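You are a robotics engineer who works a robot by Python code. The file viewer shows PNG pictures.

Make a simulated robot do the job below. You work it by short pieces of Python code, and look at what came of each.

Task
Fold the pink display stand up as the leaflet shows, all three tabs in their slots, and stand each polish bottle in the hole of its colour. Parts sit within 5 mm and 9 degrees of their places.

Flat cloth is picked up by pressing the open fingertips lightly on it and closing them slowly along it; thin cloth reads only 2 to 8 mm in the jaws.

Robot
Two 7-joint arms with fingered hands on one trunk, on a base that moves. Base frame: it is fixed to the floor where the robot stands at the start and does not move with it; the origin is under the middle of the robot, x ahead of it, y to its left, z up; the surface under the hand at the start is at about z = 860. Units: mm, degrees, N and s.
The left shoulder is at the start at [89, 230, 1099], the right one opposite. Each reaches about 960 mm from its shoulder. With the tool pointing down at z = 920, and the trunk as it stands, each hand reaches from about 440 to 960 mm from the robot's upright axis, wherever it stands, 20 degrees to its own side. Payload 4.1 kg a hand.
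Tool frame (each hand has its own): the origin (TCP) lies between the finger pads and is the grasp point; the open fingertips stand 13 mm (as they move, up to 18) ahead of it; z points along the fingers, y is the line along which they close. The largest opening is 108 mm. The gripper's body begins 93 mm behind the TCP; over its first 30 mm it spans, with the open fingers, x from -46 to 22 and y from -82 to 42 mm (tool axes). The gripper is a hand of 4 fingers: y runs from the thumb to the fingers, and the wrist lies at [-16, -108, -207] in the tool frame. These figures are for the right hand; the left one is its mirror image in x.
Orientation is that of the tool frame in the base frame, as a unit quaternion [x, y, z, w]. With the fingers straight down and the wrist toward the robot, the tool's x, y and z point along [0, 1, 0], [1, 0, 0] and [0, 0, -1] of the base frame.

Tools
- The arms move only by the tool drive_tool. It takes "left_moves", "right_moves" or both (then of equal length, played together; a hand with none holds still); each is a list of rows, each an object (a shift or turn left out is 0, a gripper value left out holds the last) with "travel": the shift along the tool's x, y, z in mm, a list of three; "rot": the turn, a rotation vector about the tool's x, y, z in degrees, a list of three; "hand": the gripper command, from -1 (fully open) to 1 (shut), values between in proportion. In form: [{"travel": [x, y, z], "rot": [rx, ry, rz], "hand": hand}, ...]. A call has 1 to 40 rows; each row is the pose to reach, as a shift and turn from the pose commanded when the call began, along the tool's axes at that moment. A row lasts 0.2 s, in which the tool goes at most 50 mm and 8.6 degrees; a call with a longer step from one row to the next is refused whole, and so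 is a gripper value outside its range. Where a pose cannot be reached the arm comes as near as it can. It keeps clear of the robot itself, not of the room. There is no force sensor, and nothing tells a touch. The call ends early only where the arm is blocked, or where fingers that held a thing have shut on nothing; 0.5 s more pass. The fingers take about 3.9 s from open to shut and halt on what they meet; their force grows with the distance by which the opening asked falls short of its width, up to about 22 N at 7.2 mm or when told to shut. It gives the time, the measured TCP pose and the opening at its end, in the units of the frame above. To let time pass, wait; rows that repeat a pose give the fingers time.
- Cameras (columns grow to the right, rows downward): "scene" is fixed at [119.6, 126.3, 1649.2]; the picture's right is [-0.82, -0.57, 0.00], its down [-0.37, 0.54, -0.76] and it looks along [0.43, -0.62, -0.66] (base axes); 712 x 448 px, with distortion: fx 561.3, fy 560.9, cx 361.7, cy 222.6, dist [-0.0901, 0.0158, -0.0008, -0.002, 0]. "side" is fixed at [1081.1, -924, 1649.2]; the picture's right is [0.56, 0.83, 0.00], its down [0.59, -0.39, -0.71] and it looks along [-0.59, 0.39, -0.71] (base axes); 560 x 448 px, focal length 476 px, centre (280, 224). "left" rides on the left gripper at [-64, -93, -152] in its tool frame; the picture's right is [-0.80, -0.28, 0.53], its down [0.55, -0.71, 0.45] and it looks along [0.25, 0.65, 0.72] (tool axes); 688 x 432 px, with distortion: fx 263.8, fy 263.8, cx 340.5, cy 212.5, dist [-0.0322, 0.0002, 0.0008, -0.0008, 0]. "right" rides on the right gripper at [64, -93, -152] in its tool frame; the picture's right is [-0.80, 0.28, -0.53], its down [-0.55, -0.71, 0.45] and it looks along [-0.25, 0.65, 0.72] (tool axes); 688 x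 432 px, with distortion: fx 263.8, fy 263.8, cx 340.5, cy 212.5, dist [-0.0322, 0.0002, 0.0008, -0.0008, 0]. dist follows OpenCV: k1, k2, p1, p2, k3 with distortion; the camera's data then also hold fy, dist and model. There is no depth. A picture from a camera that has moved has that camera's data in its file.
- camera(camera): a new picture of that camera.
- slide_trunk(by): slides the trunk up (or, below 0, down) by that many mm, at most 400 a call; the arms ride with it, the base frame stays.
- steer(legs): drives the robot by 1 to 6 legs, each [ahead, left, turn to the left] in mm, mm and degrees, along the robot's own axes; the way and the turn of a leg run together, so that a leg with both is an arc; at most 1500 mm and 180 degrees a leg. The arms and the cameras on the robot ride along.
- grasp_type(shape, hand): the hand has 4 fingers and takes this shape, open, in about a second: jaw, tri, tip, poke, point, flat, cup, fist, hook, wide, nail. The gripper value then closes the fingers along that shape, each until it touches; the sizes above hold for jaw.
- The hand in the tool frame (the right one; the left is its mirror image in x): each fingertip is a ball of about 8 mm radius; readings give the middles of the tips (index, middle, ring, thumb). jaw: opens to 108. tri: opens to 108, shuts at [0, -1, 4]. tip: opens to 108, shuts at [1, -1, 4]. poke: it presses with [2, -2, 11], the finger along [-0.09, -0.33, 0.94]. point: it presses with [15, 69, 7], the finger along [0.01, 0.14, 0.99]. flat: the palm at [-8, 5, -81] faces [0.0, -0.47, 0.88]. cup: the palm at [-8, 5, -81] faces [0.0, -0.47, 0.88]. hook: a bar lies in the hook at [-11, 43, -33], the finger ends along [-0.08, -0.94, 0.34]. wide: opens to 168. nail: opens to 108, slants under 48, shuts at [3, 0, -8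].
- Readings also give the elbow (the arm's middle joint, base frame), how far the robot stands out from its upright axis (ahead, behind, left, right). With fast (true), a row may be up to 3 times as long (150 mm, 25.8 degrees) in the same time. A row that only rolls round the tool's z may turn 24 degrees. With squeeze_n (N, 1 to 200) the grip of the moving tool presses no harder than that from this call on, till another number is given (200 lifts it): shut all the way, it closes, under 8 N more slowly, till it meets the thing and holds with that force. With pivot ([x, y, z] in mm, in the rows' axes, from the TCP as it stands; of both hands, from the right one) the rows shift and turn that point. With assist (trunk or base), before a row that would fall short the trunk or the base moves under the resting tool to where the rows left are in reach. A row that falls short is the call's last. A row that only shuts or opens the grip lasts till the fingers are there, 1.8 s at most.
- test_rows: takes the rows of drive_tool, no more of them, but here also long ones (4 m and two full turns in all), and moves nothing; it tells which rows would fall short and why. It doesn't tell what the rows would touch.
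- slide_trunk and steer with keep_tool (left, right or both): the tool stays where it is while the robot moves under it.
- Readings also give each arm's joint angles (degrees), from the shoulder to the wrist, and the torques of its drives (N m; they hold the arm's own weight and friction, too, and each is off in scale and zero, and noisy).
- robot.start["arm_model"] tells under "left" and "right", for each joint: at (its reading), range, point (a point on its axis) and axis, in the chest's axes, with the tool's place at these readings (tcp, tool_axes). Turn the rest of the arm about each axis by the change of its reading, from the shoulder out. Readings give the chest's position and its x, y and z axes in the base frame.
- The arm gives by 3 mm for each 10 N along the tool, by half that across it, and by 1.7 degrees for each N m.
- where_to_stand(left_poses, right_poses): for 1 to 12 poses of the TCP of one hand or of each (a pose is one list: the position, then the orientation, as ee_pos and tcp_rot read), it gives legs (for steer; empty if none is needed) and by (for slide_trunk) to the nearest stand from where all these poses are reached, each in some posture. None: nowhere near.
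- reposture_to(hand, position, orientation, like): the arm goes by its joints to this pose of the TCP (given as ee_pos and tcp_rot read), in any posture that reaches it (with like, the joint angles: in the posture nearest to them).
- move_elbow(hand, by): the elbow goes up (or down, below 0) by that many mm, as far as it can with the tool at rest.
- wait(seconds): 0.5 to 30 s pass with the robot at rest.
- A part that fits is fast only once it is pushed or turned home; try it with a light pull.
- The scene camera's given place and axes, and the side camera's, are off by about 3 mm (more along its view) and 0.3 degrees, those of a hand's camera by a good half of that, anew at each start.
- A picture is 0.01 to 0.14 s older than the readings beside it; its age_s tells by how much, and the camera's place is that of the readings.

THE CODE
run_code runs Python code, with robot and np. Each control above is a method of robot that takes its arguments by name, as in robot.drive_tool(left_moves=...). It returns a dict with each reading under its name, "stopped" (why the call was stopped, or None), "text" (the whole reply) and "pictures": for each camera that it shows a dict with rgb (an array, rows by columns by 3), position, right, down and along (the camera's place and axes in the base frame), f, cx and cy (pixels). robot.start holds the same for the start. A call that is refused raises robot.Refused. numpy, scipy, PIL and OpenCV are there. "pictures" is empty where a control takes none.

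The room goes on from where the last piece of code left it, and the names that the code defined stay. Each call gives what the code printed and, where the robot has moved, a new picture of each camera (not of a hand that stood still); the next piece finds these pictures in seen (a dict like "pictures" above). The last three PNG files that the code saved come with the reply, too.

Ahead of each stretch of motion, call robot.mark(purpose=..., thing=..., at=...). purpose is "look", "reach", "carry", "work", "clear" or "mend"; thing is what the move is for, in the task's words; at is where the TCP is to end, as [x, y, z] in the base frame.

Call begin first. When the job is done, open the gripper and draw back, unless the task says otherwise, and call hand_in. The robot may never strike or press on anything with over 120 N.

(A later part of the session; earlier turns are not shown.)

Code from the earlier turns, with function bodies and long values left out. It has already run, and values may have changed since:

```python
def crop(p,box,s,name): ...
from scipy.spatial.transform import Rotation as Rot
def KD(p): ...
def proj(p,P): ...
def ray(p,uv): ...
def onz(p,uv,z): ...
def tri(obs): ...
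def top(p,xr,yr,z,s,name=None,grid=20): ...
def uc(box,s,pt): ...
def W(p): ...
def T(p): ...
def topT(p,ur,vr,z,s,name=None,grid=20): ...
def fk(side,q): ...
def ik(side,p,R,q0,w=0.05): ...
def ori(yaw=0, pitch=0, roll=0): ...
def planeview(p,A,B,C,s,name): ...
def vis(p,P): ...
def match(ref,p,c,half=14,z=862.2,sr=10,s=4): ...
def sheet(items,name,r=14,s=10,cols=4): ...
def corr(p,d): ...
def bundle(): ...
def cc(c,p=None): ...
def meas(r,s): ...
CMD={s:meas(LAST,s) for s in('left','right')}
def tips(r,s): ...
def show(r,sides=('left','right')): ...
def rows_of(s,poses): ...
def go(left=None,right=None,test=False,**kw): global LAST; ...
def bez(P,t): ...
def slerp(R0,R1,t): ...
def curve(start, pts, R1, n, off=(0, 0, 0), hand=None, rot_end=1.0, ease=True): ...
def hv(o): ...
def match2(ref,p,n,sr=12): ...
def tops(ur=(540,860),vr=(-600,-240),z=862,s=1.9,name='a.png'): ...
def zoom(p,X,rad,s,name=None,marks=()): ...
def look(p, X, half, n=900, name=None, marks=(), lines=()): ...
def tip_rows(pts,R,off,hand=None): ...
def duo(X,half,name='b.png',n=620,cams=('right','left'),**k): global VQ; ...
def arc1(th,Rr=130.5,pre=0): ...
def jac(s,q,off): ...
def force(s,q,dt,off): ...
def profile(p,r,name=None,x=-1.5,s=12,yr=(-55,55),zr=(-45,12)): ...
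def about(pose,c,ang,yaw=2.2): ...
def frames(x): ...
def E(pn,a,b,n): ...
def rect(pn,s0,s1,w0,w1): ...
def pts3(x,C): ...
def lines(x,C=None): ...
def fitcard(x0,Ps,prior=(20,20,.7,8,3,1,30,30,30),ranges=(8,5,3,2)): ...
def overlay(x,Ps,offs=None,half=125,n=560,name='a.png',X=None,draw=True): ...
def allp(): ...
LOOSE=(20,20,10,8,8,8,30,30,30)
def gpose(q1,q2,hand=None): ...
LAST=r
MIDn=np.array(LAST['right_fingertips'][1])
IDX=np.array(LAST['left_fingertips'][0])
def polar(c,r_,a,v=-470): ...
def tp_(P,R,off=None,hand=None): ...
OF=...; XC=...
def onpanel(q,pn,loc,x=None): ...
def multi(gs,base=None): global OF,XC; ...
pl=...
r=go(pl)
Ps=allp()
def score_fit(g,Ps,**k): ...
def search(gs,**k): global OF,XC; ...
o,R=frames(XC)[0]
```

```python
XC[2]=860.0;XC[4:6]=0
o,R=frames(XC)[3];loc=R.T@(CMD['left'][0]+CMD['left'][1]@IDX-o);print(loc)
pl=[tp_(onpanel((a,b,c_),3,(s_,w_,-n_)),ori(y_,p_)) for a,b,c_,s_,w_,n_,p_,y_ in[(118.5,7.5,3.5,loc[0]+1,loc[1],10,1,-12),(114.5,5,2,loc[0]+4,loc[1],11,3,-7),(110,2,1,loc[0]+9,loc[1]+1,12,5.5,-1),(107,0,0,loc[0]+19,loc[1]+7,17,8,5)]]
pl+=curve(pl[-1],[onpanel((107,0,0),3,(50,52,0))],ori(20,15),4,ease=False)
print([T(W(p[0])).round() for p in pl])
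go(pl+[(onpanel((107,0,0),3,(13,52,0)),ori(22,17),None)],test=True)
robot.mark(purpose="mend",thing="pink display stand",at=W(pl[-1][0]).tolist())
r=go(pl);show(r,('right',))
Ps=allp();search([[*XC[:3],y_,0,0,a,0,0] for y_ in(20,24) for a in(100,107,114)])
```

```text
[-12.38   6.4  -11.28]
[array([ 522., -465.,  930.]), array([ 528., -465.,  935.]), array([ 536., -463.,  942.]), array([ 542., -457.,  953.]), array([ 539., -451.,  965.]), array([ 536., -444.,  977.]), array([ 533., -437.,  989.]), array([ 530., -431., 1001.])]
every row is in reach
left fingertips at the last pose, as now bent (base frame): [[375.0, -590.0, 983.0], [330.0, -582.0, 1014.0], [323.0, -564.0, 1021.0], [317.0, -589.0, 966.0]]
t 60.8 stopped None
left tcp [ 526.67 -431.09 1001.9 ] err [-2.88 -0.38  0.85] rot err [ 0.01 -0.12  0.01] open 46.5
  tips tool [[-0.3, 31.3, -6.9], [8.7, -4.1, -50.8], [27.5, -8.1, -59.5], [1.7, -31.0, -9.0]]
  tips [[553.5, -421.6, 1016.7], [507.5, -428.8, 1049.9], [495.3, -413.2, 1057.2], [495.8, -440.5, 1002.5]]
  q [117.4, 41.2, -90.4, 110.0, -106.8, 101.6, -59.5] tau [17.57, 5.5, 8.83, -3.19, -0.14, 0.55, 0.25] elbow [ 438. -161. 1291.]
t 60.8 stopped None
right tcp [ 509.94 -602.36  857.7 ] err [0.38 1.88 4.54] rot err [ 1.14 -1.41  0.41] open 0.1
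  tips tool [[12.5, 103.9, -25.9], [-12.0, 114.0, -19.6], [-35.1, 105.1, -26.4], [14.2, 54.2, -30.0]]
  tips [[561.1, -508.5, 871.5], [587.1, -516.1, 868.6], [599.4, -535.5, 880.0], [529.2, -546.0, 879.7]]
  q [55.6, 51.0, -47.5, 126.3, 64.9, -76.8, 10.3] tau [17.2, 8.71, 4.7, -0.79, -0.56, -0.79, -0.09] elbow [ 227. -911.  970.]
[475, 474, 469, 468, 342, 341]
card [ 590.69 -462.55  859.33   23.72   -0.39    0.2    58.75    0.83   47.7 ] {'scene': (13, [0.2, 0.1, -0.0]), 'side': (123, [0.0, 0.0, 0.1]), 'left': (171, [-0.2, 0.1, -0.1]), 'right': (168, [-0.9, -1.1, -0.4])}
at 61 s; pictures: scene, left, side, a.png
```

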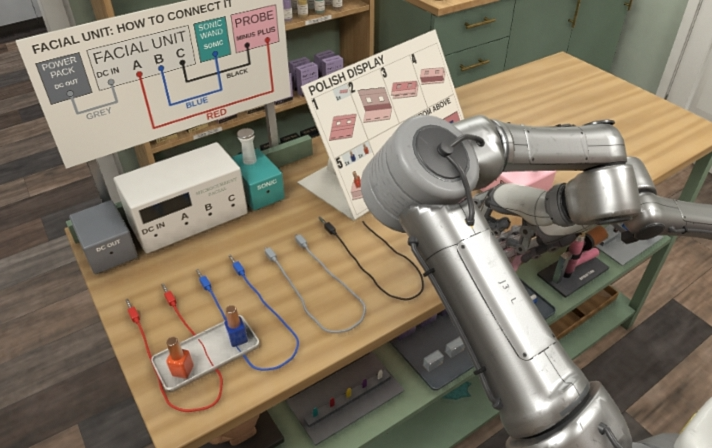

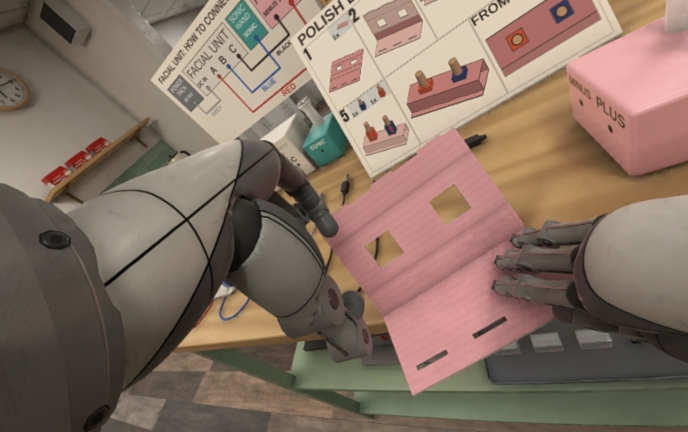

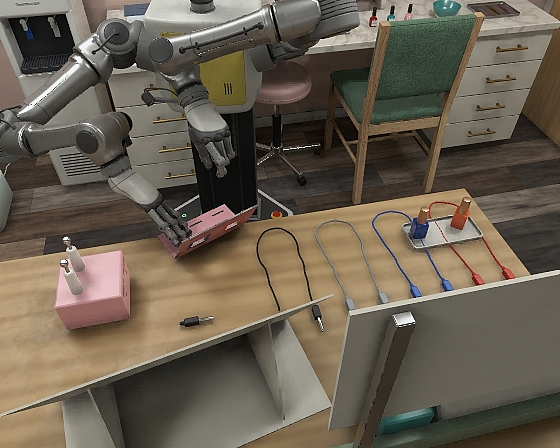

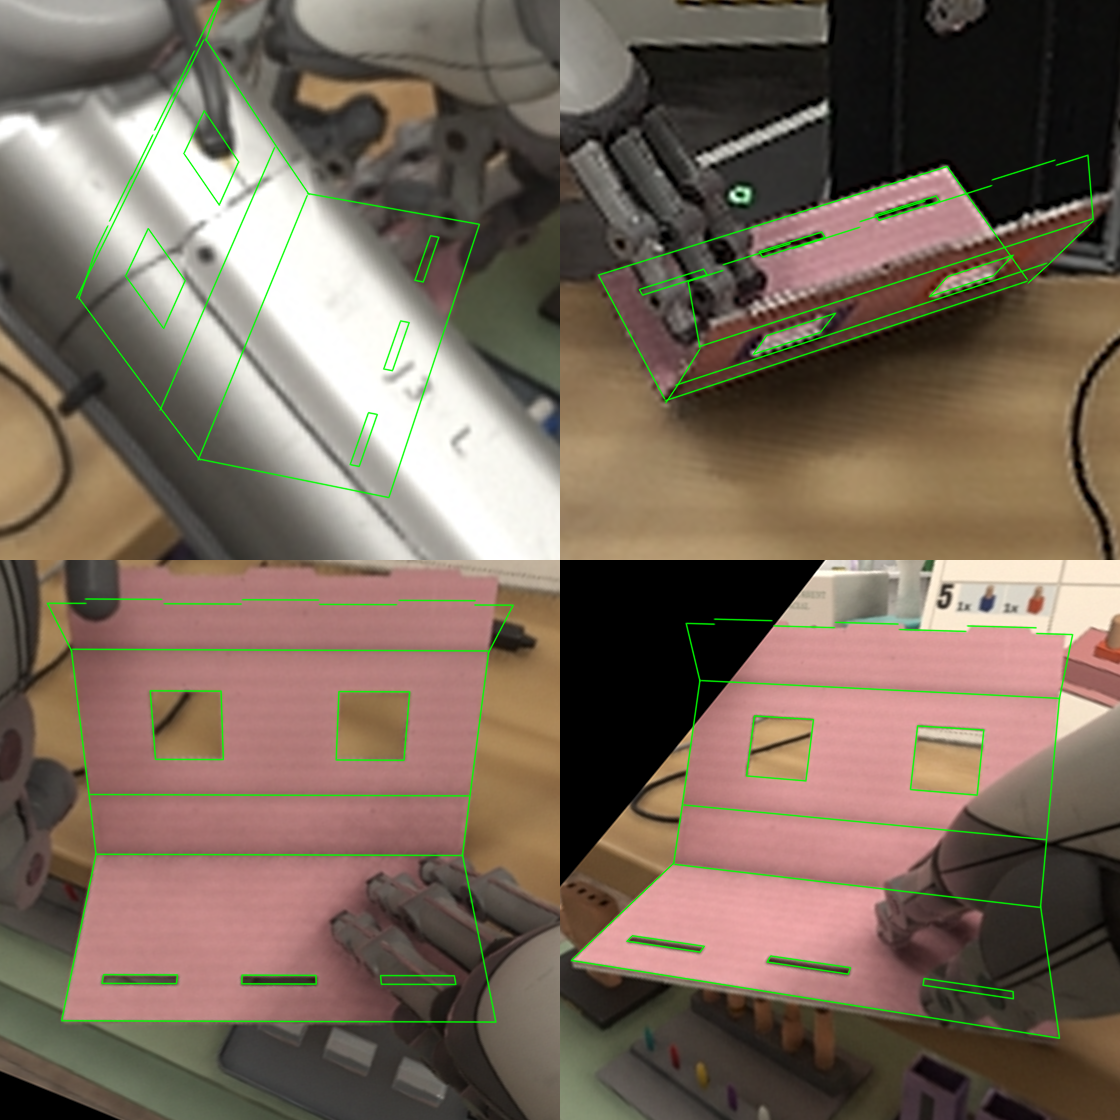

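```python
Ps=allp();search([[590.7,-462.5,860,23.7,0,0,59,0,0]]);XREST=XC.copy()
def crease_E(q,mx,My):
    ye=13.;mx=max(mx,ye);r=0.55*(mx-ye);k=My/(mx-r)
    e=.5*k*(q-r)**2 if q<=mx else .5*My*(mx-r)+My*(q-mx)
    return np.radians(e+50*max(q-122,0)**2)
def chain(s):
    x,z,t,q1,q2,q3=s;d=lambda a:np.array([np.cos(np.radians(a)),np.sin(np.radians(a))])
    c1=np.array([x,z]);c2=c1+31*d(t+q1);c3=c2+66.5*d(t+q1+q2);th=t+q1+q2+q3
    return np.array([c1-84.5*d(t),c1,c2,c3,c3+33.5*d(th)]),th
from scipy.optimize import minimize
def sim(path,s0,mx0,mu=.5,My=200,kp=12,sp=14,dz=0,dx=0,sub=5,pr=True):
    s=np.array(s0,float);mx=list(mx0);P,th=chain(s);anc=P[:,0].copy();N=np.zeros(5)+.1;out=[]
    prev=np.r_[P[3]+(P[4]-P[3])*sp/33.5,th];Fm=0
    for tg in path:
        tg=np.array(tg,float)+[dx,dz,0]
        for f in np.linspace(0,1,sub+1)[1:]:
            g=prev+(tg-prev)*f
            for it in range(2):
                def En(s):
                    P,th=chain(s);pp=P[3]+(P[4]-P[3])*sp/33.5
                    e=sum(crease_E(s[3+i],mx[i],My) for i in range(3))+.5*1.5*((pp-g[:2])**2).sum()+np.radians(.5*kp*(th-g[2])**2)
                    return e+.5*40*(np.minimum(P[:,1],0)**2).sum()+(mu*N*np.sqrt((P[:,0]-anc)**2+.003)).sum()+.3*(P[:,1]@[.2,.27,.23,.23,.07])
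                s=minimize(En,s,method='BFGS').x;P,th=chain(s);N=-40*np.minimum(P[:,1],0)
            anc=P[:,0].copy();mx=[max(a,b) for a,b in zip(mx,s[3:])];F=1.5*(g[:2]-P[3]-(P[4]-P[3])*sp/33.5);Fm=max(Fm,np.linalg.norm(F))
        prev=tg
        if pr:print(tg.round(),'s',s.round(),'F',F.round(1),'Mp',round(kp*(g[2]-th)))
    print('end',s.round(),'max',np.round(mx),'Fmax',round(Fm,1));return s,mx
def pin(t,q1,q2,q3,lead=0,sp=14,dz=0):
    P,th=chain([0,0,t,q1,q2,q3]);return np.r_[P[3]+(P[4]-P[3])*sp/33.5+[0,dz],th+lead]
path=[pin(0,70,2,1,0,dz=-1.5),pin(0,85,5,3,0,dz=-2.5),pin(0,98,9,5,0,dz=-3.5),pin(0,98,18,5,0,dz=-6),pin(0,92,35,4,0,dz=-4),pin(0,84,52,3,-3,dz=-3),pin(0,74,68,0,-5,dz=-3),pin(0,64,80,-2,-5,dz=-4),pin(-10,59,92,-2,-4,dz=-4)]
sim(path,[0,0,0,59,0,0],[120,0,0])
for k in(dict(mu=.3),dict(mu=.9),dict(dz=3),dict(dz=-3),dict(kp=6),dict(My=120)):print(k,end=' ');sim(path,[0,0,0,59,0,0],[120,0,0],pr=False,**k)
```

```text
[549]
card [ 590.75 -462.59  858.9    23.67   -0.48    0.28   59.63   -0.51    1.47] {'scene': (15, [0.2, 0.2, -0.0]), 'side': (152, [-0.0, -0.0, 0.1]), 'left': (210, [-0.2, 0.3, -0.3]), 'right': (172, [-0.8, -0.9, -0.3])}

[ 35. 104.  73.] s [-2. -0. -0. 69.  2.  1.] F [-0.5 -0.9] Mp 15
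[  2. 109.  93.] s [-3. -0. -0. 83.  5.  2.] F [-0.6 -3.5] Mp 29
[-29. 104. 112.] s [-3. -0. -0. 98.  8.  4.] F [ 0.7 -6.3] Mp 36
[-41.  96. 121.] s [ -3.  -0.  -0. 103.  11.   5.] F [  3.  -10.5] Mp 38
[-50.  91. 131.] s [ -3.  -0.  -0. 107.  13.   6.] F [  4.9 -11.3] Mp 57
[-55.  83. 136.] s [-2. -0. -0. 86. 48.  2.] F [ 3.1 -6.7] Mp -8
[-55.  76. 137.] s [-2. -0. -0. 76. 65. -0.] F [ 3.1 -6.4] Mp -46
[-51.  72. 137.] s [-1. -0. -0. 67. 77. -1.] F [ 3.3 -6.4] Mp -67
[-42.  70. 135.] s [ 0. -0. -4. 57. 89. -1.] F [ 3.2 -6.6] Mp -64
end [ 0. -0. -4. 57. 89. -1.] max [120.  89.   6.] Fmax 12.3
{'mu': 0.3} end [ 38.  -0.   0. 122.  21.  -2.] max [122.  21.   6.] Fmax 13.9
{'mu': 0.9} end [ 0. -0. -4. 57. 88. -1.] max [120.  88.   6.] Fmax 11.8
{'dz': 3} end [-2. -0. -4. 57. 85. -0.] max [120.  85.   7.] Fmax 11.9
{'dz': -3} end [ 1. -0. -6. 57. 93. -2.] max [120.  93.   5.] Fmax 15.8
{'kp': 6} end [19. -0. -0. 80. 67. -1.] max [120.  69.   5.] Fmax 14.5
{'My': 120} end [ 0. -0. -6. 56. 93. -3.] max [120.  93.   5.] Fmax 9.9
at 61 s; pictures: a.png
```

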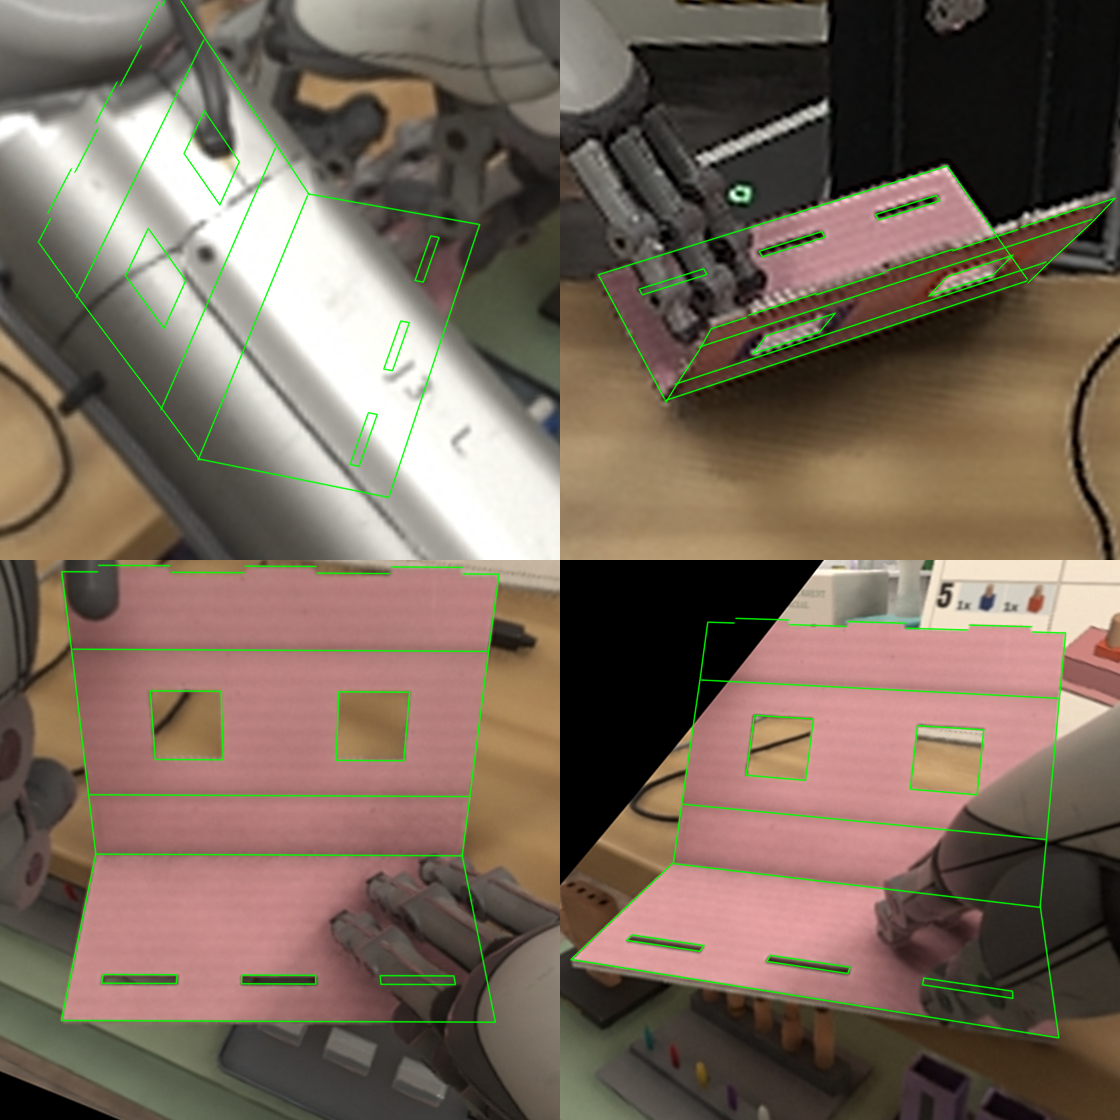

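```python
pathA=[pin(0,68,3,2,2,dz=-1.5),pin(0,80,7,6,6,dz=-2.5),pin(0,90,12,12,10,dz=-4),pin(0,88,17,14,10,dz=-7),pin(0,72,32,16,10,dz=-6),pin(0,58,46,18,10,dz=-5),pin(-16,59,60,20,10,dz=-5),pin(-32,59,74,22,10,dz=-4),pin(-48,59,88,24,10,dz=-4)]
pathB=[pin(-59,59,90,33,12,dz=-4),pin(-59,59,75,48,12,dz=-4),pin(-59,59,60,63,12,dz=-4),pin(-59,59,50,73,12,dz=-3)]
s,mx=sim(pathA+pathB,[0,0,0,59,0,0],[120,0,0])
for k in(dict(mu=.3),dict(mu=.9),dict(dz=3),dict(dx=-5),dict(dx=5),dict(kp=6),dict(My=120)):print(k,end=' ');sim(pathA,[0,0,0,59,0,0],[120,0,0],pr=False,**k)
```

```text
[ 37. 104.  75.] s [-1. -0. -0. 68.  2.  2.] F [-0.6 -1.5] Mp 33
[  8. 108.  99.] s [-1. -0. -0. 81.  6.  6.] F [-0.2 -3.6] Mp 86
[-20. 105. 124.] s [-1. -0. -0. 92. 10. 10.] F [ 1.5 -6.3] Mp 146
[-23. 100. 129.] s [-1. -0. -0. 93. 12. 12.] F [  2.8 -10.9] Mp 152
[-14. 100. 130.] s [-1. -0. -0. 87. 12. 20.] F [  2.1 -13. ] Mp 140
[ -7.  98. 132.] s [-1. -0. -0. 82. 12. 31.] F [  1.2 -15.7] Mp 88
[  0.  93. 133.] s [-1. -0. -0. 75. 13. 46.] F [ -0.8 -20.1] Mp -1
[  7.  87. 133.] s [ -1.  -0. -26.  57.  66.  34.] F [-0.5 -7.8] Mp 21
[ 12.  79. 133.] s [ -1.  -0. -44.  58.  83.  34.] F [-0.7 -6.8] Mp 31
[ 23.  74. 135.] s [ -1.  -0. -56.  58.  85.  41.] F [-1.1 -6.4] Mp 79
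[ 41.  72. 135.] s [ -1.  -0. -58.  58.  74.  49.] F [-0.8 -5.5] Mp 149
[ 57.  65. 135.] s [ -1.  -0. -58.  58.  58.  64.] F [-0.9 -4.8] Mp 154
[ 66.  60. 135.] s [ -1.  -0. -58.  58.  49.  72.] F [-0.2 -3.8] Mp 170
end [ -1.  -0. -58.  58.  49.  72.] max [120.  85.  72.] Fmax 21.0
{'mu': 0.3} end [ -2.  -0. -43.  58.  80.  39.] max [120.  80.  60.] Fmax 23.6
{'mu': 0.9} end [ -0.  -0. -44.  58.  84.  32.] max [120.  84.  45.] Fmax 20.3
{'dz': 3} end [  0.  -0. -37.  58.  74.  38.] max [120.  74.  60.] Fmax 23.9
{'dx': -5} end [ -3.  -0. -44.  58.  87.  27.] max [120.  87.  34.] Fmax 17.9
{'dx': 5} end [  1.  -0. -43.  58.  77.  43.] max [120.  77.  69.] Fmax 26.2
{'kp': 6} end [ -1.  -0. -48.  58.  91.  10.] max [120.  91.  12.] Fmax 17.4
{'My': 120} end [ -0.  -0. -48.  57.  90.  26.] max [120.  90.  26.] Fmax 7.6
at 61 s; pictures: none, as the robot has not moved
```

```python
XC[2]=859.8;XC[4:6]=0;XC[6:9]=59.4,0,0
PIN=np.array([0,-1,4.])
RG=ori(23.7,-30.6)
tgt=onpanel(XC[6:9],3,(14,0,0));pre=onpanel(XC[6:9],3,(75,0,0));print(tgt,pre)
robot.mark(purpose="reach",thing="pink display stand",at=W(tgt-RG@PIN).tolist())
r=robot.grasp_type(shape='tri',hand='left');LAST=r
CMD['left']=(meas(LAST,'left')[0]*.7+CMD['left'][0]*.3,CMD['left'][1])
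pl=curve(CMD['left'],[(600,-430,1045),onpanel(XC[6:9],3,(95,0,0)),onpanel(XC[6:9],3,(52,0,0))],RG,10,off=PIN,hand=hv(26),rot_end=1)
pl+=curve(pl[-1],[tgt],RG,4,off=PIN,hand=hv(26))
go(pl,test=True)
r=go(pl)
Ps=allp();search([XC]);o,R=frames(XC)[3];print((tips(r,'left')-o)@R)
duo(tgt,45,cams=('left','side'),n=560)
```

```text
[ 642.73 -439.8   955.77] [ 671.17 -427.33 1008.28]
every row is in reach
left fingertips at the last pose, as now bent (base frame): [[496.0, -646.0, 925.0], [493.0, -628.0, 926.0], [468.0, -612.0, 1015.0], [392.0, -636.0, 988.0]]
t 65.0 stopped None
left tcp [ 645.56 -438.05  958.  ] err [ 0.17  0.58 -0.71] rot err [-0.16 -0.08  0.04] open 25.6
  tips tool [[-8.7, 20.5, 4.7], [9.1, 20.8, 4.4], [27.0, -8.4, -59.7], [0.4, -21.6, 2.9]]
  tips [[663.0, -439.9, 943.5], [656.3, -423.5, 943.6], [655.8, -403.9, 1013.6], [627.0, -445.7, 966.5]]
  q [97.7, 42.4, -81.7, 63.9, -81.9, 90.6, -102.5] tau [24.43, 7.03, 10.61, -1.67, 0.86, 0.03, 0.15] elbow [ 480. -131. 1181.]
[639]
card [ 590.89 -462.49  859.21   23.67   -0.31    0.23   59.1     0.26    1.63] {'scene': (213, [-0.0, 0.0, -0.0]), 'side': (72, [-0.0, -0.0, 0.0]), 'left': (188, [0.3, 0.6, -0.3]), 'right': (166, [0.1, -0.7, 0.1])}

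[[ 12.9   -7.95 -21.31]
 [ 13.07   9.85 -21.66]
 [ 77.69  28.25   6.06]
 [ 15.58   1.27  20.72]]
at 65 s; pictures: scene, left, side, a.png, b.png
```

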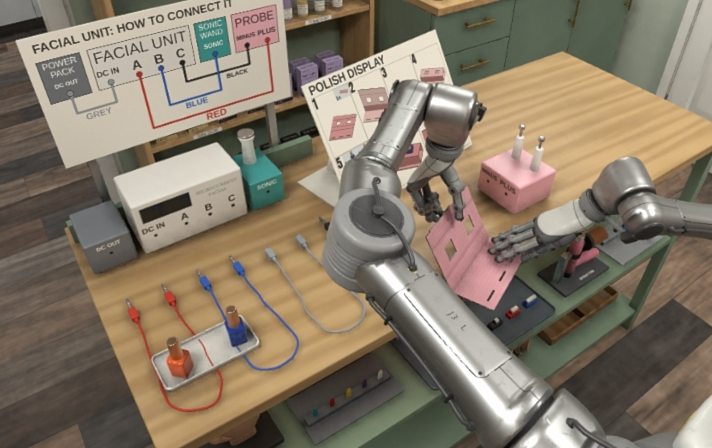

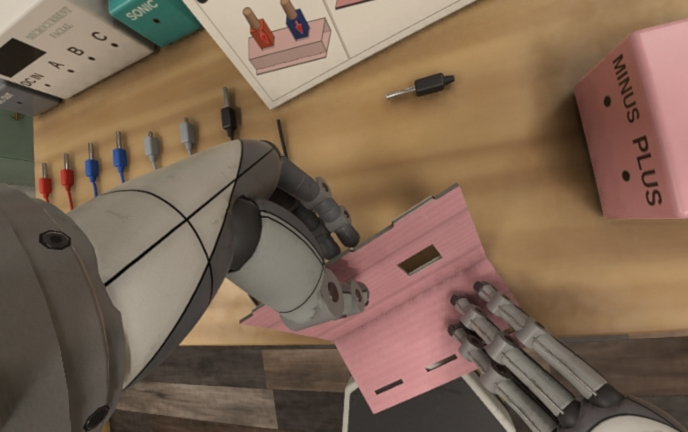

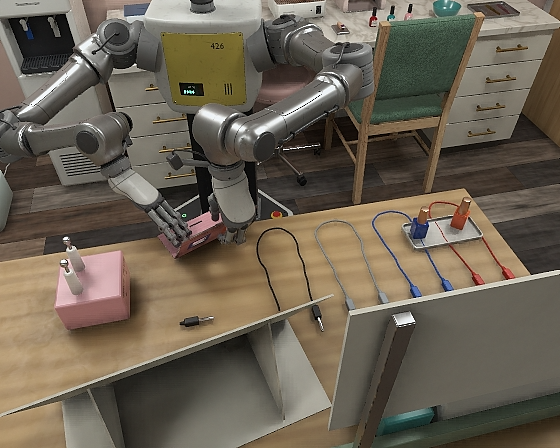

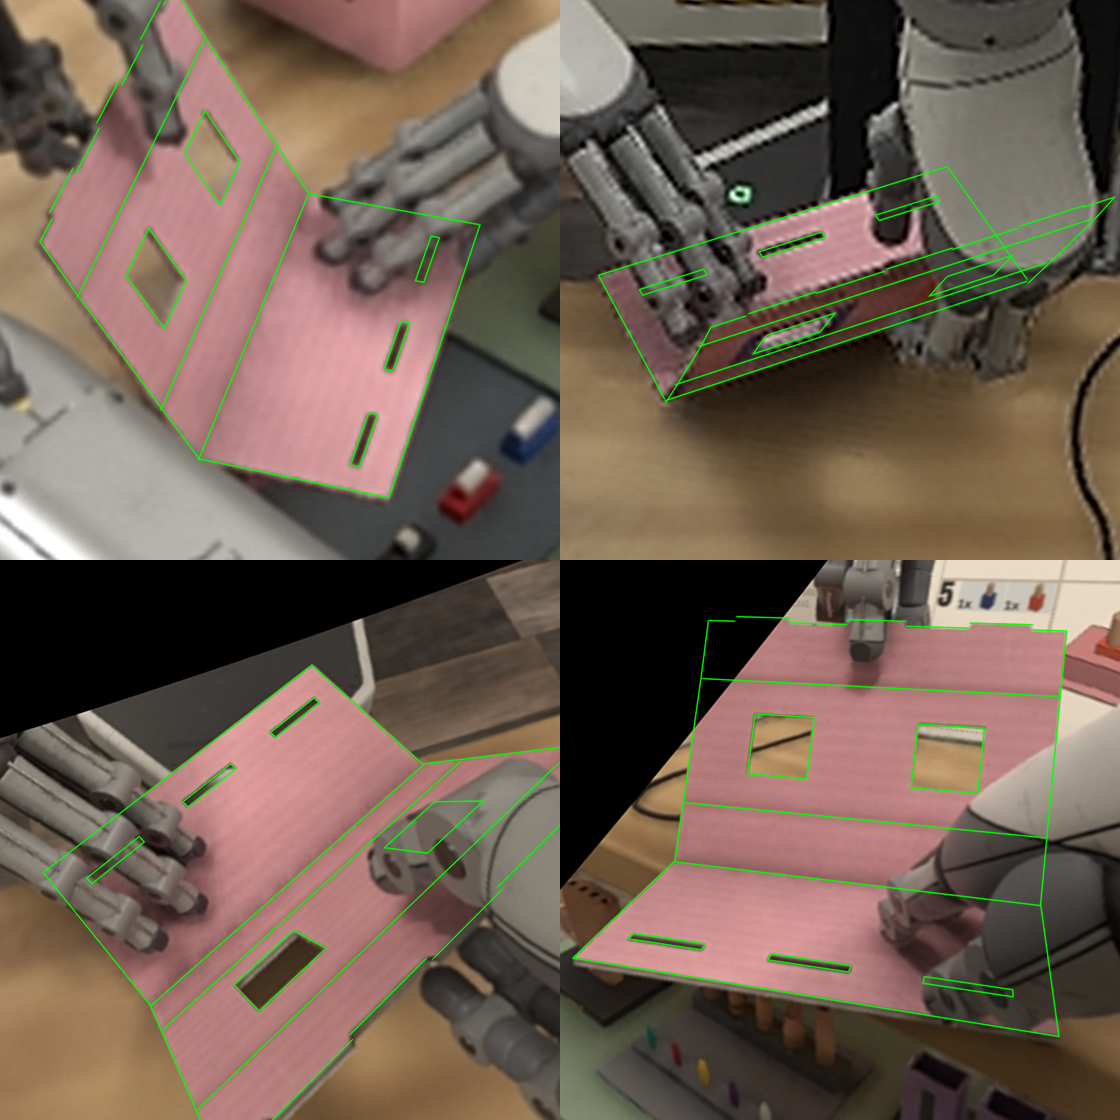

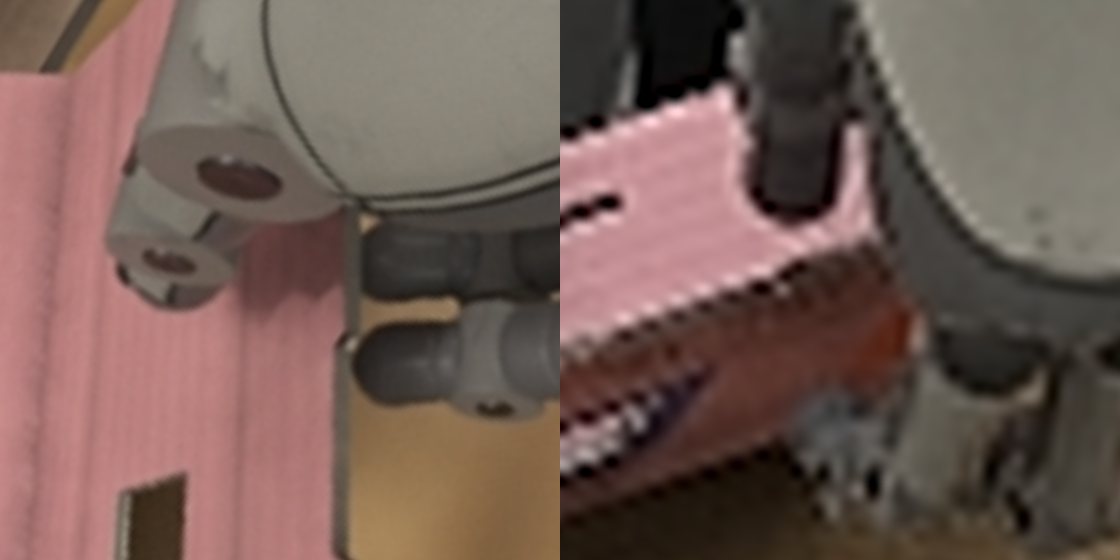

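```python
robot.mark(purpose="mend",thing="pink display stand",at=W(CMD['left'][0]).tolist())
r=go([(CMD['left'][0],RG,1)],squeeze_n=200)
if r['left_opening']<6:
    m0=CMD['right'][0]+CMD['right'][1]@MIDn
    pr=[(CMD['right'][0]+[0,0,7],CMD['right'][1],None)]
    pr+=curve(pr[0],[m0+[-2,-3,30],(580,-600,905)],ori(55,-7,-9.5),6,off=MIDn)
    XN=np.array([655,-472,859.8,0,0,0,59.4,0,0.])
    pl=[(CMD['left'][0],RG,1)]*3+curve(CMD['left'],[onpanel(XN[6:],3,(14,0,0),XN)+[0,0,.3]],ori(0,-30.6),9,off=PIN,hand=1)
    robot.mark(purpose="mend",thing="pink display stand",at=W(pl[-1][0]).tolist())
    r=go(pl,pr)
    Ps=allp();search([XN,XN+[-3,0,0,4,0,0,0,0,0]]);o,R=frames(XC)[3];print((tips(r,'left')-o)@R)
```

```text
t 66.6 stopped None
left tcp [ 645.49 -437.86  957.7 ] err [ 0.1   0.77 -1.01] rot err [-0.16 -0.08  0.04] open 0.6
  tips tool [[-10.9, 6.1, 4.7], [7.1, 6.0, 4.4], [26.3, -7.7, -63.0], [-0.6, -7.8, 2.2]]
  tips [[652.5, -446.7, 950.6], [645.3, -430.2, 950.8], [658.1, -403.4, 1015.8], [638.6, -441.6, 959.8]]
  q [97.7, 42.4, -81.7, 63.9, -81.9, 90.6, -102.5] tau [25.14, 7.48, 10.91, -1.5, 0.84, -0.17, 0.23] elbow [ 479. -130. 1181.]
t 69.7 stopped None
left tcp [ 715.73 -471.84  959.  ] err [ 1.08  0.16 -0.01] rot err [-0.07  0.16  0.15] open 0.1
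  tips tool [[-10.9, 6.1, 4.7], [7.5, 4.7, 4.0], [27.0, -4.3, -70.5], [-0.4, -7.2, 2.5]]
  tips [[718.6, -482.7, 951.9], [717.7, -464.3, 953.1], [748.0, -444.7, 1021.7], [708.3, -472.3, 960.5]]
  q [98.6, 27.1, -81.2, 30.8, -82.1, 90.5, -143.5] tau [26.89, 8.55, 7.1, -0.78, 0.9, -0.16, 0.29] elbow [ 477. -231. 1162.]
right tcp [ 506.15 -691.01  897.7 ] err [-0.28  0.22  1.34] rot err [-0.32 -0.25  0.09] open 0.1
  tips tool [[12.5, 103.9, -25.9], [-11.8, 115.5, -21.9], [-35.1, 105.1, -26.4], [14.2, 54.2, -30.0]]
  tips [[553.2, -594.5, 908.0], [579.9, -599.2, 906.8], [592.8, -619.5, 916.5], [523.2, -633.2, 917.9]]
  q [55.9, 61.6, -40.1, 123.2, 79.7, -76.7, -3.0] tau [20.59, 9.05, 8.14, -0.35, -0.91, 0.58, -0.01] elbow [ 181. -950. 1020.]
[634, 505]
card [ 645.78 -475.45  867.4     4.62   -6.21    1.97   58.68   -0.21    0.52] {'scene': (87, [-0.1, -0.1, 0.1]), 'side': (124, [-0.0, -0.0, 0.1]), 'left': (225, [0.3, 0.7, -0.3]), 'right': (198, [0.3, 0.0, -1.0])}

[[13.64 -9.97 -5.27]
 [14.49  8.47 -5.28]
 [87.81 28.09 10.57]
 [14.5   1.56  7.31]]
at 70 s; pictures: scene, right, left, side, a.png
```

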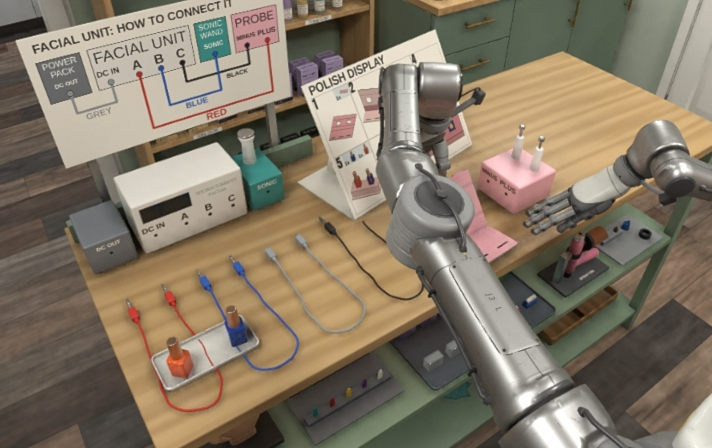

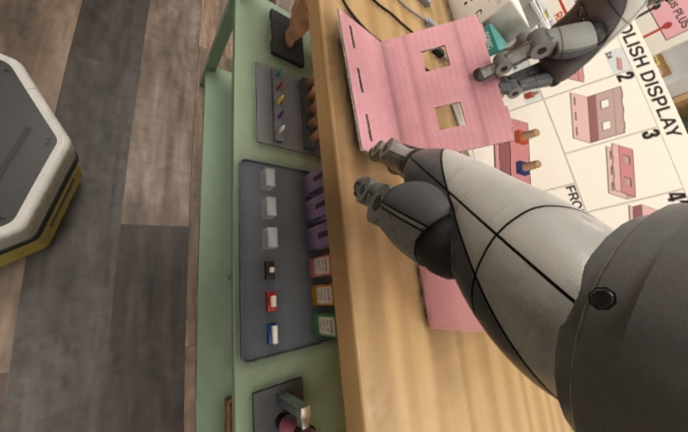

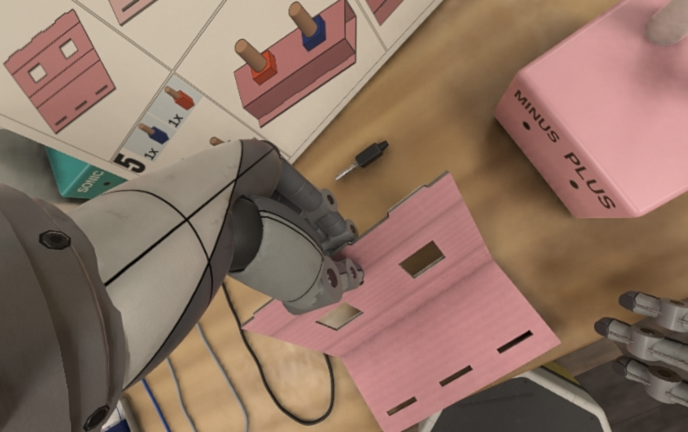

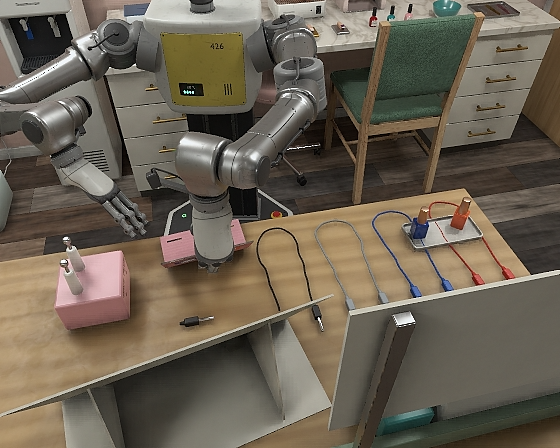

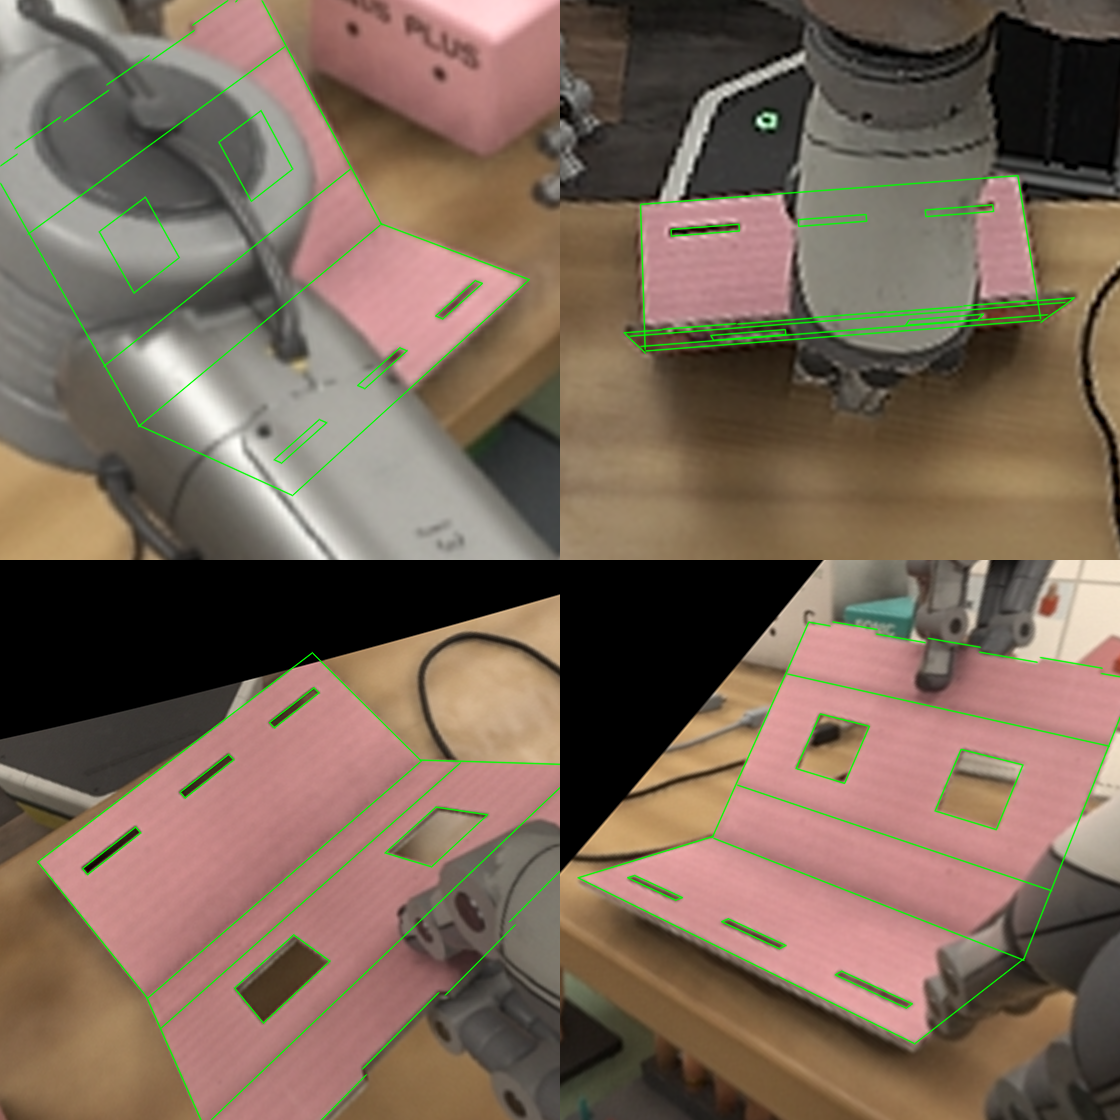

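```python
o,R=frames(XC)[3];pm,Rm=meas(LAST,'left');pm=(pm+CMD['left'][0])/2
GR=(R.T@(pm-(o+R@[14,0,0])),R.T@CMD['left'][1]);print(GR)
ORG=np.array([655,-472,860.0])
def wpose(a,h,th,hand=1):
    R=Rot.from_euler('y',-th,degrees=True).as_matrix();return (ORG+[a,0,h]+R@GR[0],R@GR[1],hand)
PA=[(37,104,75),(8,108,97),(-22,104.5,119),(-34,98,126),(-31,94,128),(-27,90,129)]
PB=[(-21,86,129),(-14,82,129),(-6,79,130),(5,76,131),(20,74,132),(40,72,133),(56,66,134),(66,60,135)]
s,mx=sim(PA+PB,[0,0,0,59,0,0],[120,0,0])
for k in(dict(mu=.3),dict(mu=.4),dict(mu=.9),dict(dz=3),dict(kp=6),dict(kp=25),dict(My=120)):print(k,end=' ');sim(PA,[0,0,0,59,0,0],[120,0,0],pr=False,**k)
go([wpose(*p) for p in PA+PB],test=True)
```

```text
(array([3.48, 1.32, 0.87]), array([[ 0.02,  0.12, -0.99],
       [ 1.  , -0.08,  0.01],
       [-0.08, -0.99, -0.12]]))
[ 37. 104.  75.] s [-1. -0. -0. 68.  2.  2.] F [-0.4 -1.1] Mp 31
[  8. 108.  97.] s [-1. -0. -0. 81.  5.  5.] F [-0.4 -4.3] Mp 71
[-22. 104. 119.] s [-1. -0. -0. 94.  9.  8.] F [ 1.2 -6.4] Mp 102
[-34.  98. 126.] s [-1. -0. -0. 99. 11.  8.] F [  3.1 -10.3] Mp 89
[-31.  94. 128.] s [-1. -0. -0. 75. 44.  5.] F [ 2.6 -8.4] Mp 46
[-27.  90. 129.] s [-0. -0. -0. 62. 59.  5.] F [ 2.6 -7.9] Mp 36
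[-21.  86. 129.] s [-0. -0. -9. 57. 74.  5.] F [ 2.2 -7.3] Mp 35
[-14.  82. 129.] s [ -0.  -0. -24.  57.  86.   5.] F [ 1.8 -6.6] Mp 49
[ -6.  79. 130.] s [  0.  -0. -36.  58.  94.   8.] F [ 1.6 -6.3] Mp 86
[  5.  76. 131.] s [  0.  -0. -49.  58.  99.  11.] F [ 1.5 -6.2] Mp 147
[ 20.  74. 132.] s [  0.  -0. -58.  58.  94.  24.] F [ 0.8 -6.9] Mp 164
[ 40.  72. 133.] s [  0.  -0. -58.  58.  76.  45.] F [-0.3 -6.8] Mp 147
[ 56.  66. 134.] s [  0.  -0. -58.  58.  61.  61.] F [-0.7 -5.8] Mp 149
[ 66.  60. 135.] s [  0.  -0. -58.  58.  51.  71.] F [-0.3 -4.7] Mp 161
end [  0.  -0. -58.  58.  51.  71.] max [120.  99.  71.] Fmax 13.3
{'mu': 0.3} end [ 32.  -0.  -0. 115.  10.   3.] max [120.  12.   8.] Fmax 12.0
{'mu': 0.4} end [-1. -0. -0. 62. 60.  5.] max [120.  60.   9.] Fmax 13.5
{'mu': 0.9} end [ 0. -0. -0. 63. 59.  5.] max [120.  59.   9.] Fmax 14.3
{'dz': 3} end [ 0. -0. -0. 69. 50.  6.] max [120.  50.   9.] Fmax 12.8
{'kp': 6} end [-1. -0. -0. 61. 60.  4.] max [120.  60.   7.] Fmax 16.4
{'kp': 25} end [ 0. -0. -0. 63. 59.  5.] max [120.  59.  10.] Fmax 11.6
{'My': 120} end [-0. -0. -0. 58. 65.  5.] max [120.  65.  10.] Fmax 8.8
every row is in reach
left fingertips at the last pose, as now bent (base frame): [[504.0, -709.0, 924.0], [510.0, -693.0, 924.0], [458.0, -651.0, 965.0], [499.0, -696.0, 916.0]]
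at 70 s; pictures: scene, side
```

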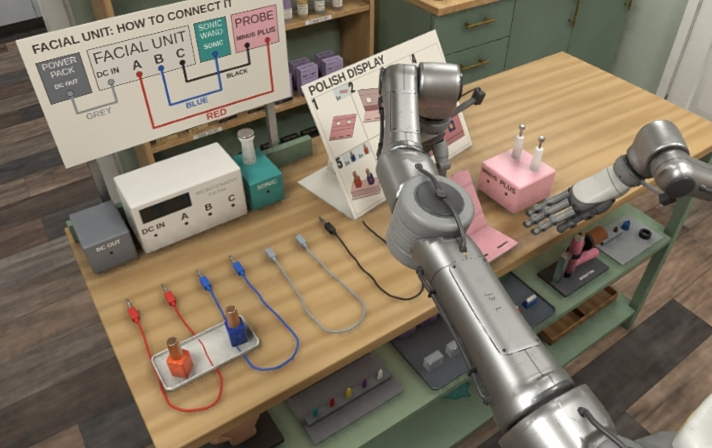

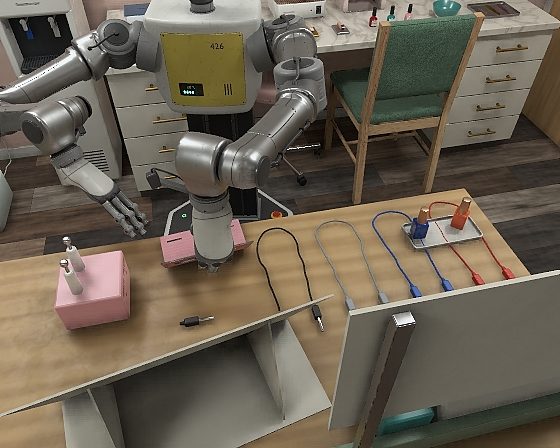

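```python
def through(poses,step_mm=8,step_deg=6.5,start=None,s='left'):
    P=[start or CMD[s]]+list(poses)
    c=np.r_[0,np.cumsum([max(np.linalg.norm(b[0]-a[0])/step_mm,np.degrees(Rot.from_matrix(b[1]@a[1].T).magnitude())/step_deg,1e-3) for a,b in zip(P,P[1:])])]
    n=int(np.ceil(c[-1]*1.1))+1;out=[]
    for i in range(1,n+1):
        x=i/n;e=(.6*x+.4*(3*x*x-2*x**3))*c[-1];k=min(np.searchsorted(c,e-1e-9),len(P)-1);k=max(k,1);f=(e-c[k-1])/(c[k]-c[k-1])
        out.append((P[k-1][0]+(P[k][0]-P[k-1][0])*f,slerp(P[k-1][1],P[k][1],f),P[k][2] if len(P[k])>2 else None))
    return out
pl=through([wpose(50,98.5,65)]+[wpose(*p) for p in [(37,104,75),(23,107,86),(8,108,97),(-8,107,109),(-22,104.5,119)]])
robot.mark(purpose="work",thing="pink display stand",at=W(pl[-1][0]).tolist())
r=go(pl)
Ps=allp();search([[u_,-472,860,0,0,0,a,b,b] for u_,a,b in((654,94,9),(650,92,5),(644,88,5),(658,98,8))]);o,R=frames(XC)[3];print((tips(r,'left')-o)@R)
```

```text
t 73.0 stopped None
left tcp [ 630.42 -473.1   972.2 ] err [-0.14 -2.42  5.08] rot err [-0.24 -0.18 -0.06] open 1.4
  tips tool [[-10.8, 8.2, 4.3], [10.5, 5.8, 3.5], [27.0, -4.3, -70.5], [-2.3, -5.6, 0.5]]
  tips [[638.9, -484.5, 972.9], [637.8, -463.1, 973.3], [587.3, -446.2, 1028.2], [626.0, -474.9, 968.4]]
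  q [110.5, 40.3, -96.0, 111.8, -142.4, 89.5, -70.2] tau [14.48, 4.29, 5.82, -1.21, 0.9, 0.1, 0.0] elbow [ 456. -164. 1251.]
[562, 562, 562, 562]
card [ 645.36 -472.72  860.29    4.26   -0.29    0.08   91.4     6.43    9.66] {'scene': (60, [0.1, 0.3, -0.2]), 'side': (122, [0.0, -0.1, 0.2]), 'left': (187, [-0.8, -0.5, 0.2]), 'right': (193, [-0.0, -0.8, -0.2])}

[[ 14.46 -11.12  -6.55]
 [ 14.62  10.32  -7.15]
 [ 81.57  30.96  23.54]
 [ 13.69  -0.62   6.35]]
at 73 s; pictures: scene, left, side, a.png
```

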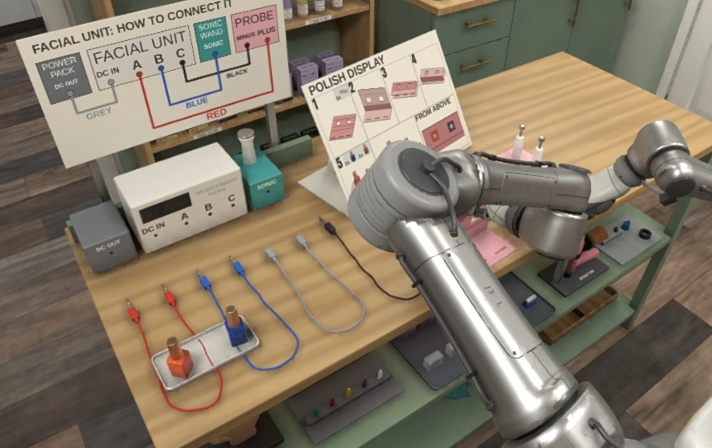

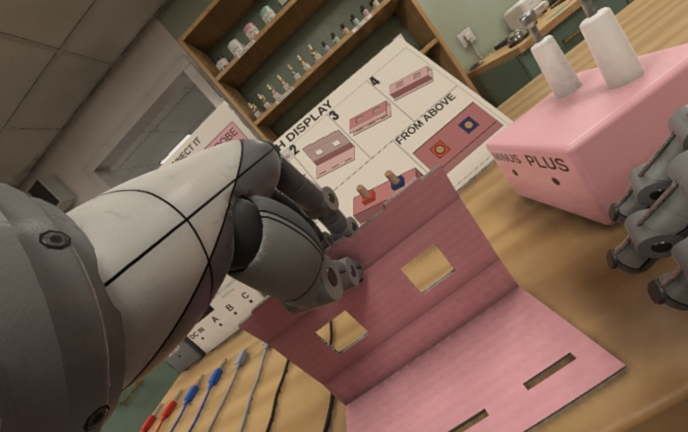

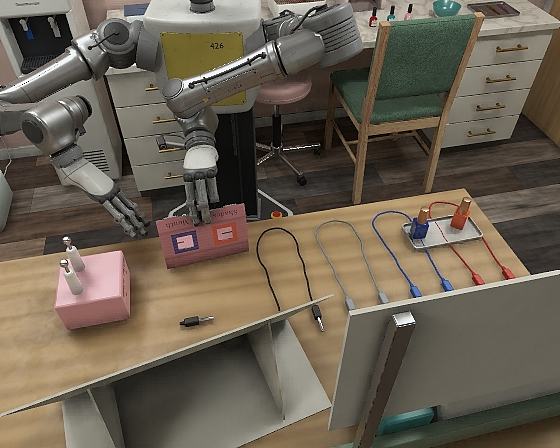

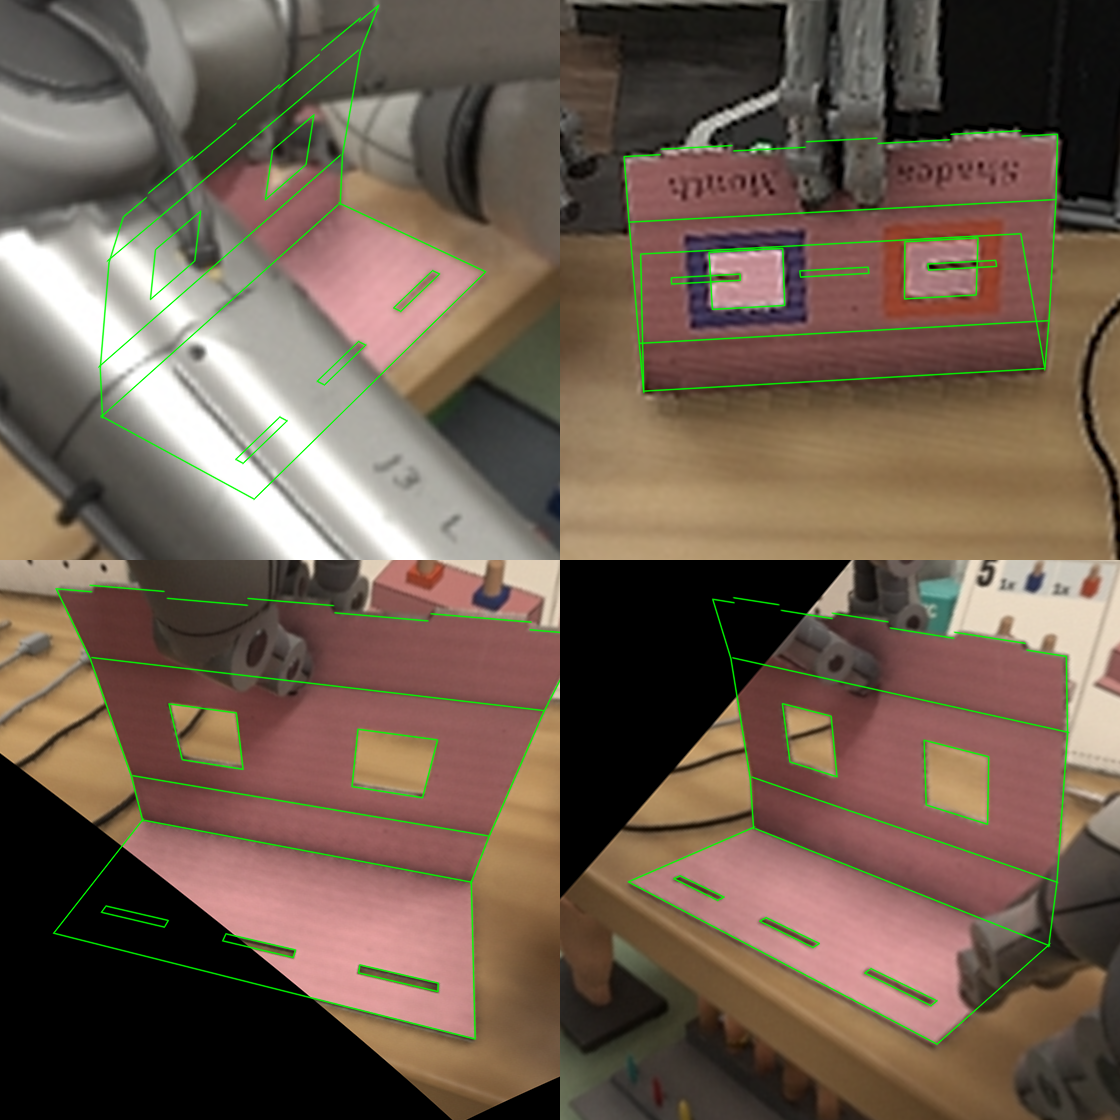

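```python
ORG=np.array([645.5,-472,860.0])
pl=through([wpose(*p) for p in [(-22,105.5,119),(-32,102.5,122),(-36,99,124),(-34,94,126),(-30,90,127)]],step_mm=5)
robot.mark(purpose="work",thing="pink display stand",at=W(pl[-1][0]).tolist())
r=go(pl)
Ps=allp();search([[u_,-472.5,860,4,0,0,a,b,c_] for u_,a,b,c_ in((645,66,52,5),(645,80,34,5),(647,98,12,12),(660,108,12,8),(645,88,14,35))]);o,R=frames(XC)[3];print((tips(r,'left')-o)@R)
```

```text
t 75.5 stopped None
left tcp [ 612.1 -470.6  954.6] err [-0.61  0.08  2.34] rot err [-0.11  0.01 -0.17] open 1.5
  tips tool [[-8.2, 8.3, 4.0], [9.1, 5.1, 4.3], [27.0, -4.3, -70.5], [-2.3, -5.6, 0.5]]
  tips [[620.4, -479.4, 956.9], [619.3, -461.9, 955.6], [561.8, -443.8, 1004.3], [608.3, -472.4, 950.2]]
  q [113.9, 34.0, -104.6, 116.4, -147.8, 97.1, -58.3] tau [17.75, 5.89, 8.42, -1.9, -0.37, 0.57, 0.24] elbow [ 452. -204. 1257.]
[602, 602, 602, 602, 601]
card [ 677.58 -463.49  860.77    7.97   -0.04    0.06  119.08    7.15    2.27] {'scene': (28, [0.2, 0.4, -0.1]), 'side': (179, [0.1, -0.1, 0.1]), 'left': (218, [-0.7, -0.7, 0.8]), 'right': (177, [-0.9, -0.8, -0.3])}

[[14.86 -7.77 -6.  ]
 [12.99  9.72 -6.2 ]
 [84.93 35.73  6.1 ]
 [16.49  0.86  6.77]]
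at 76 s; pictures: scene, left, side, a.png
```

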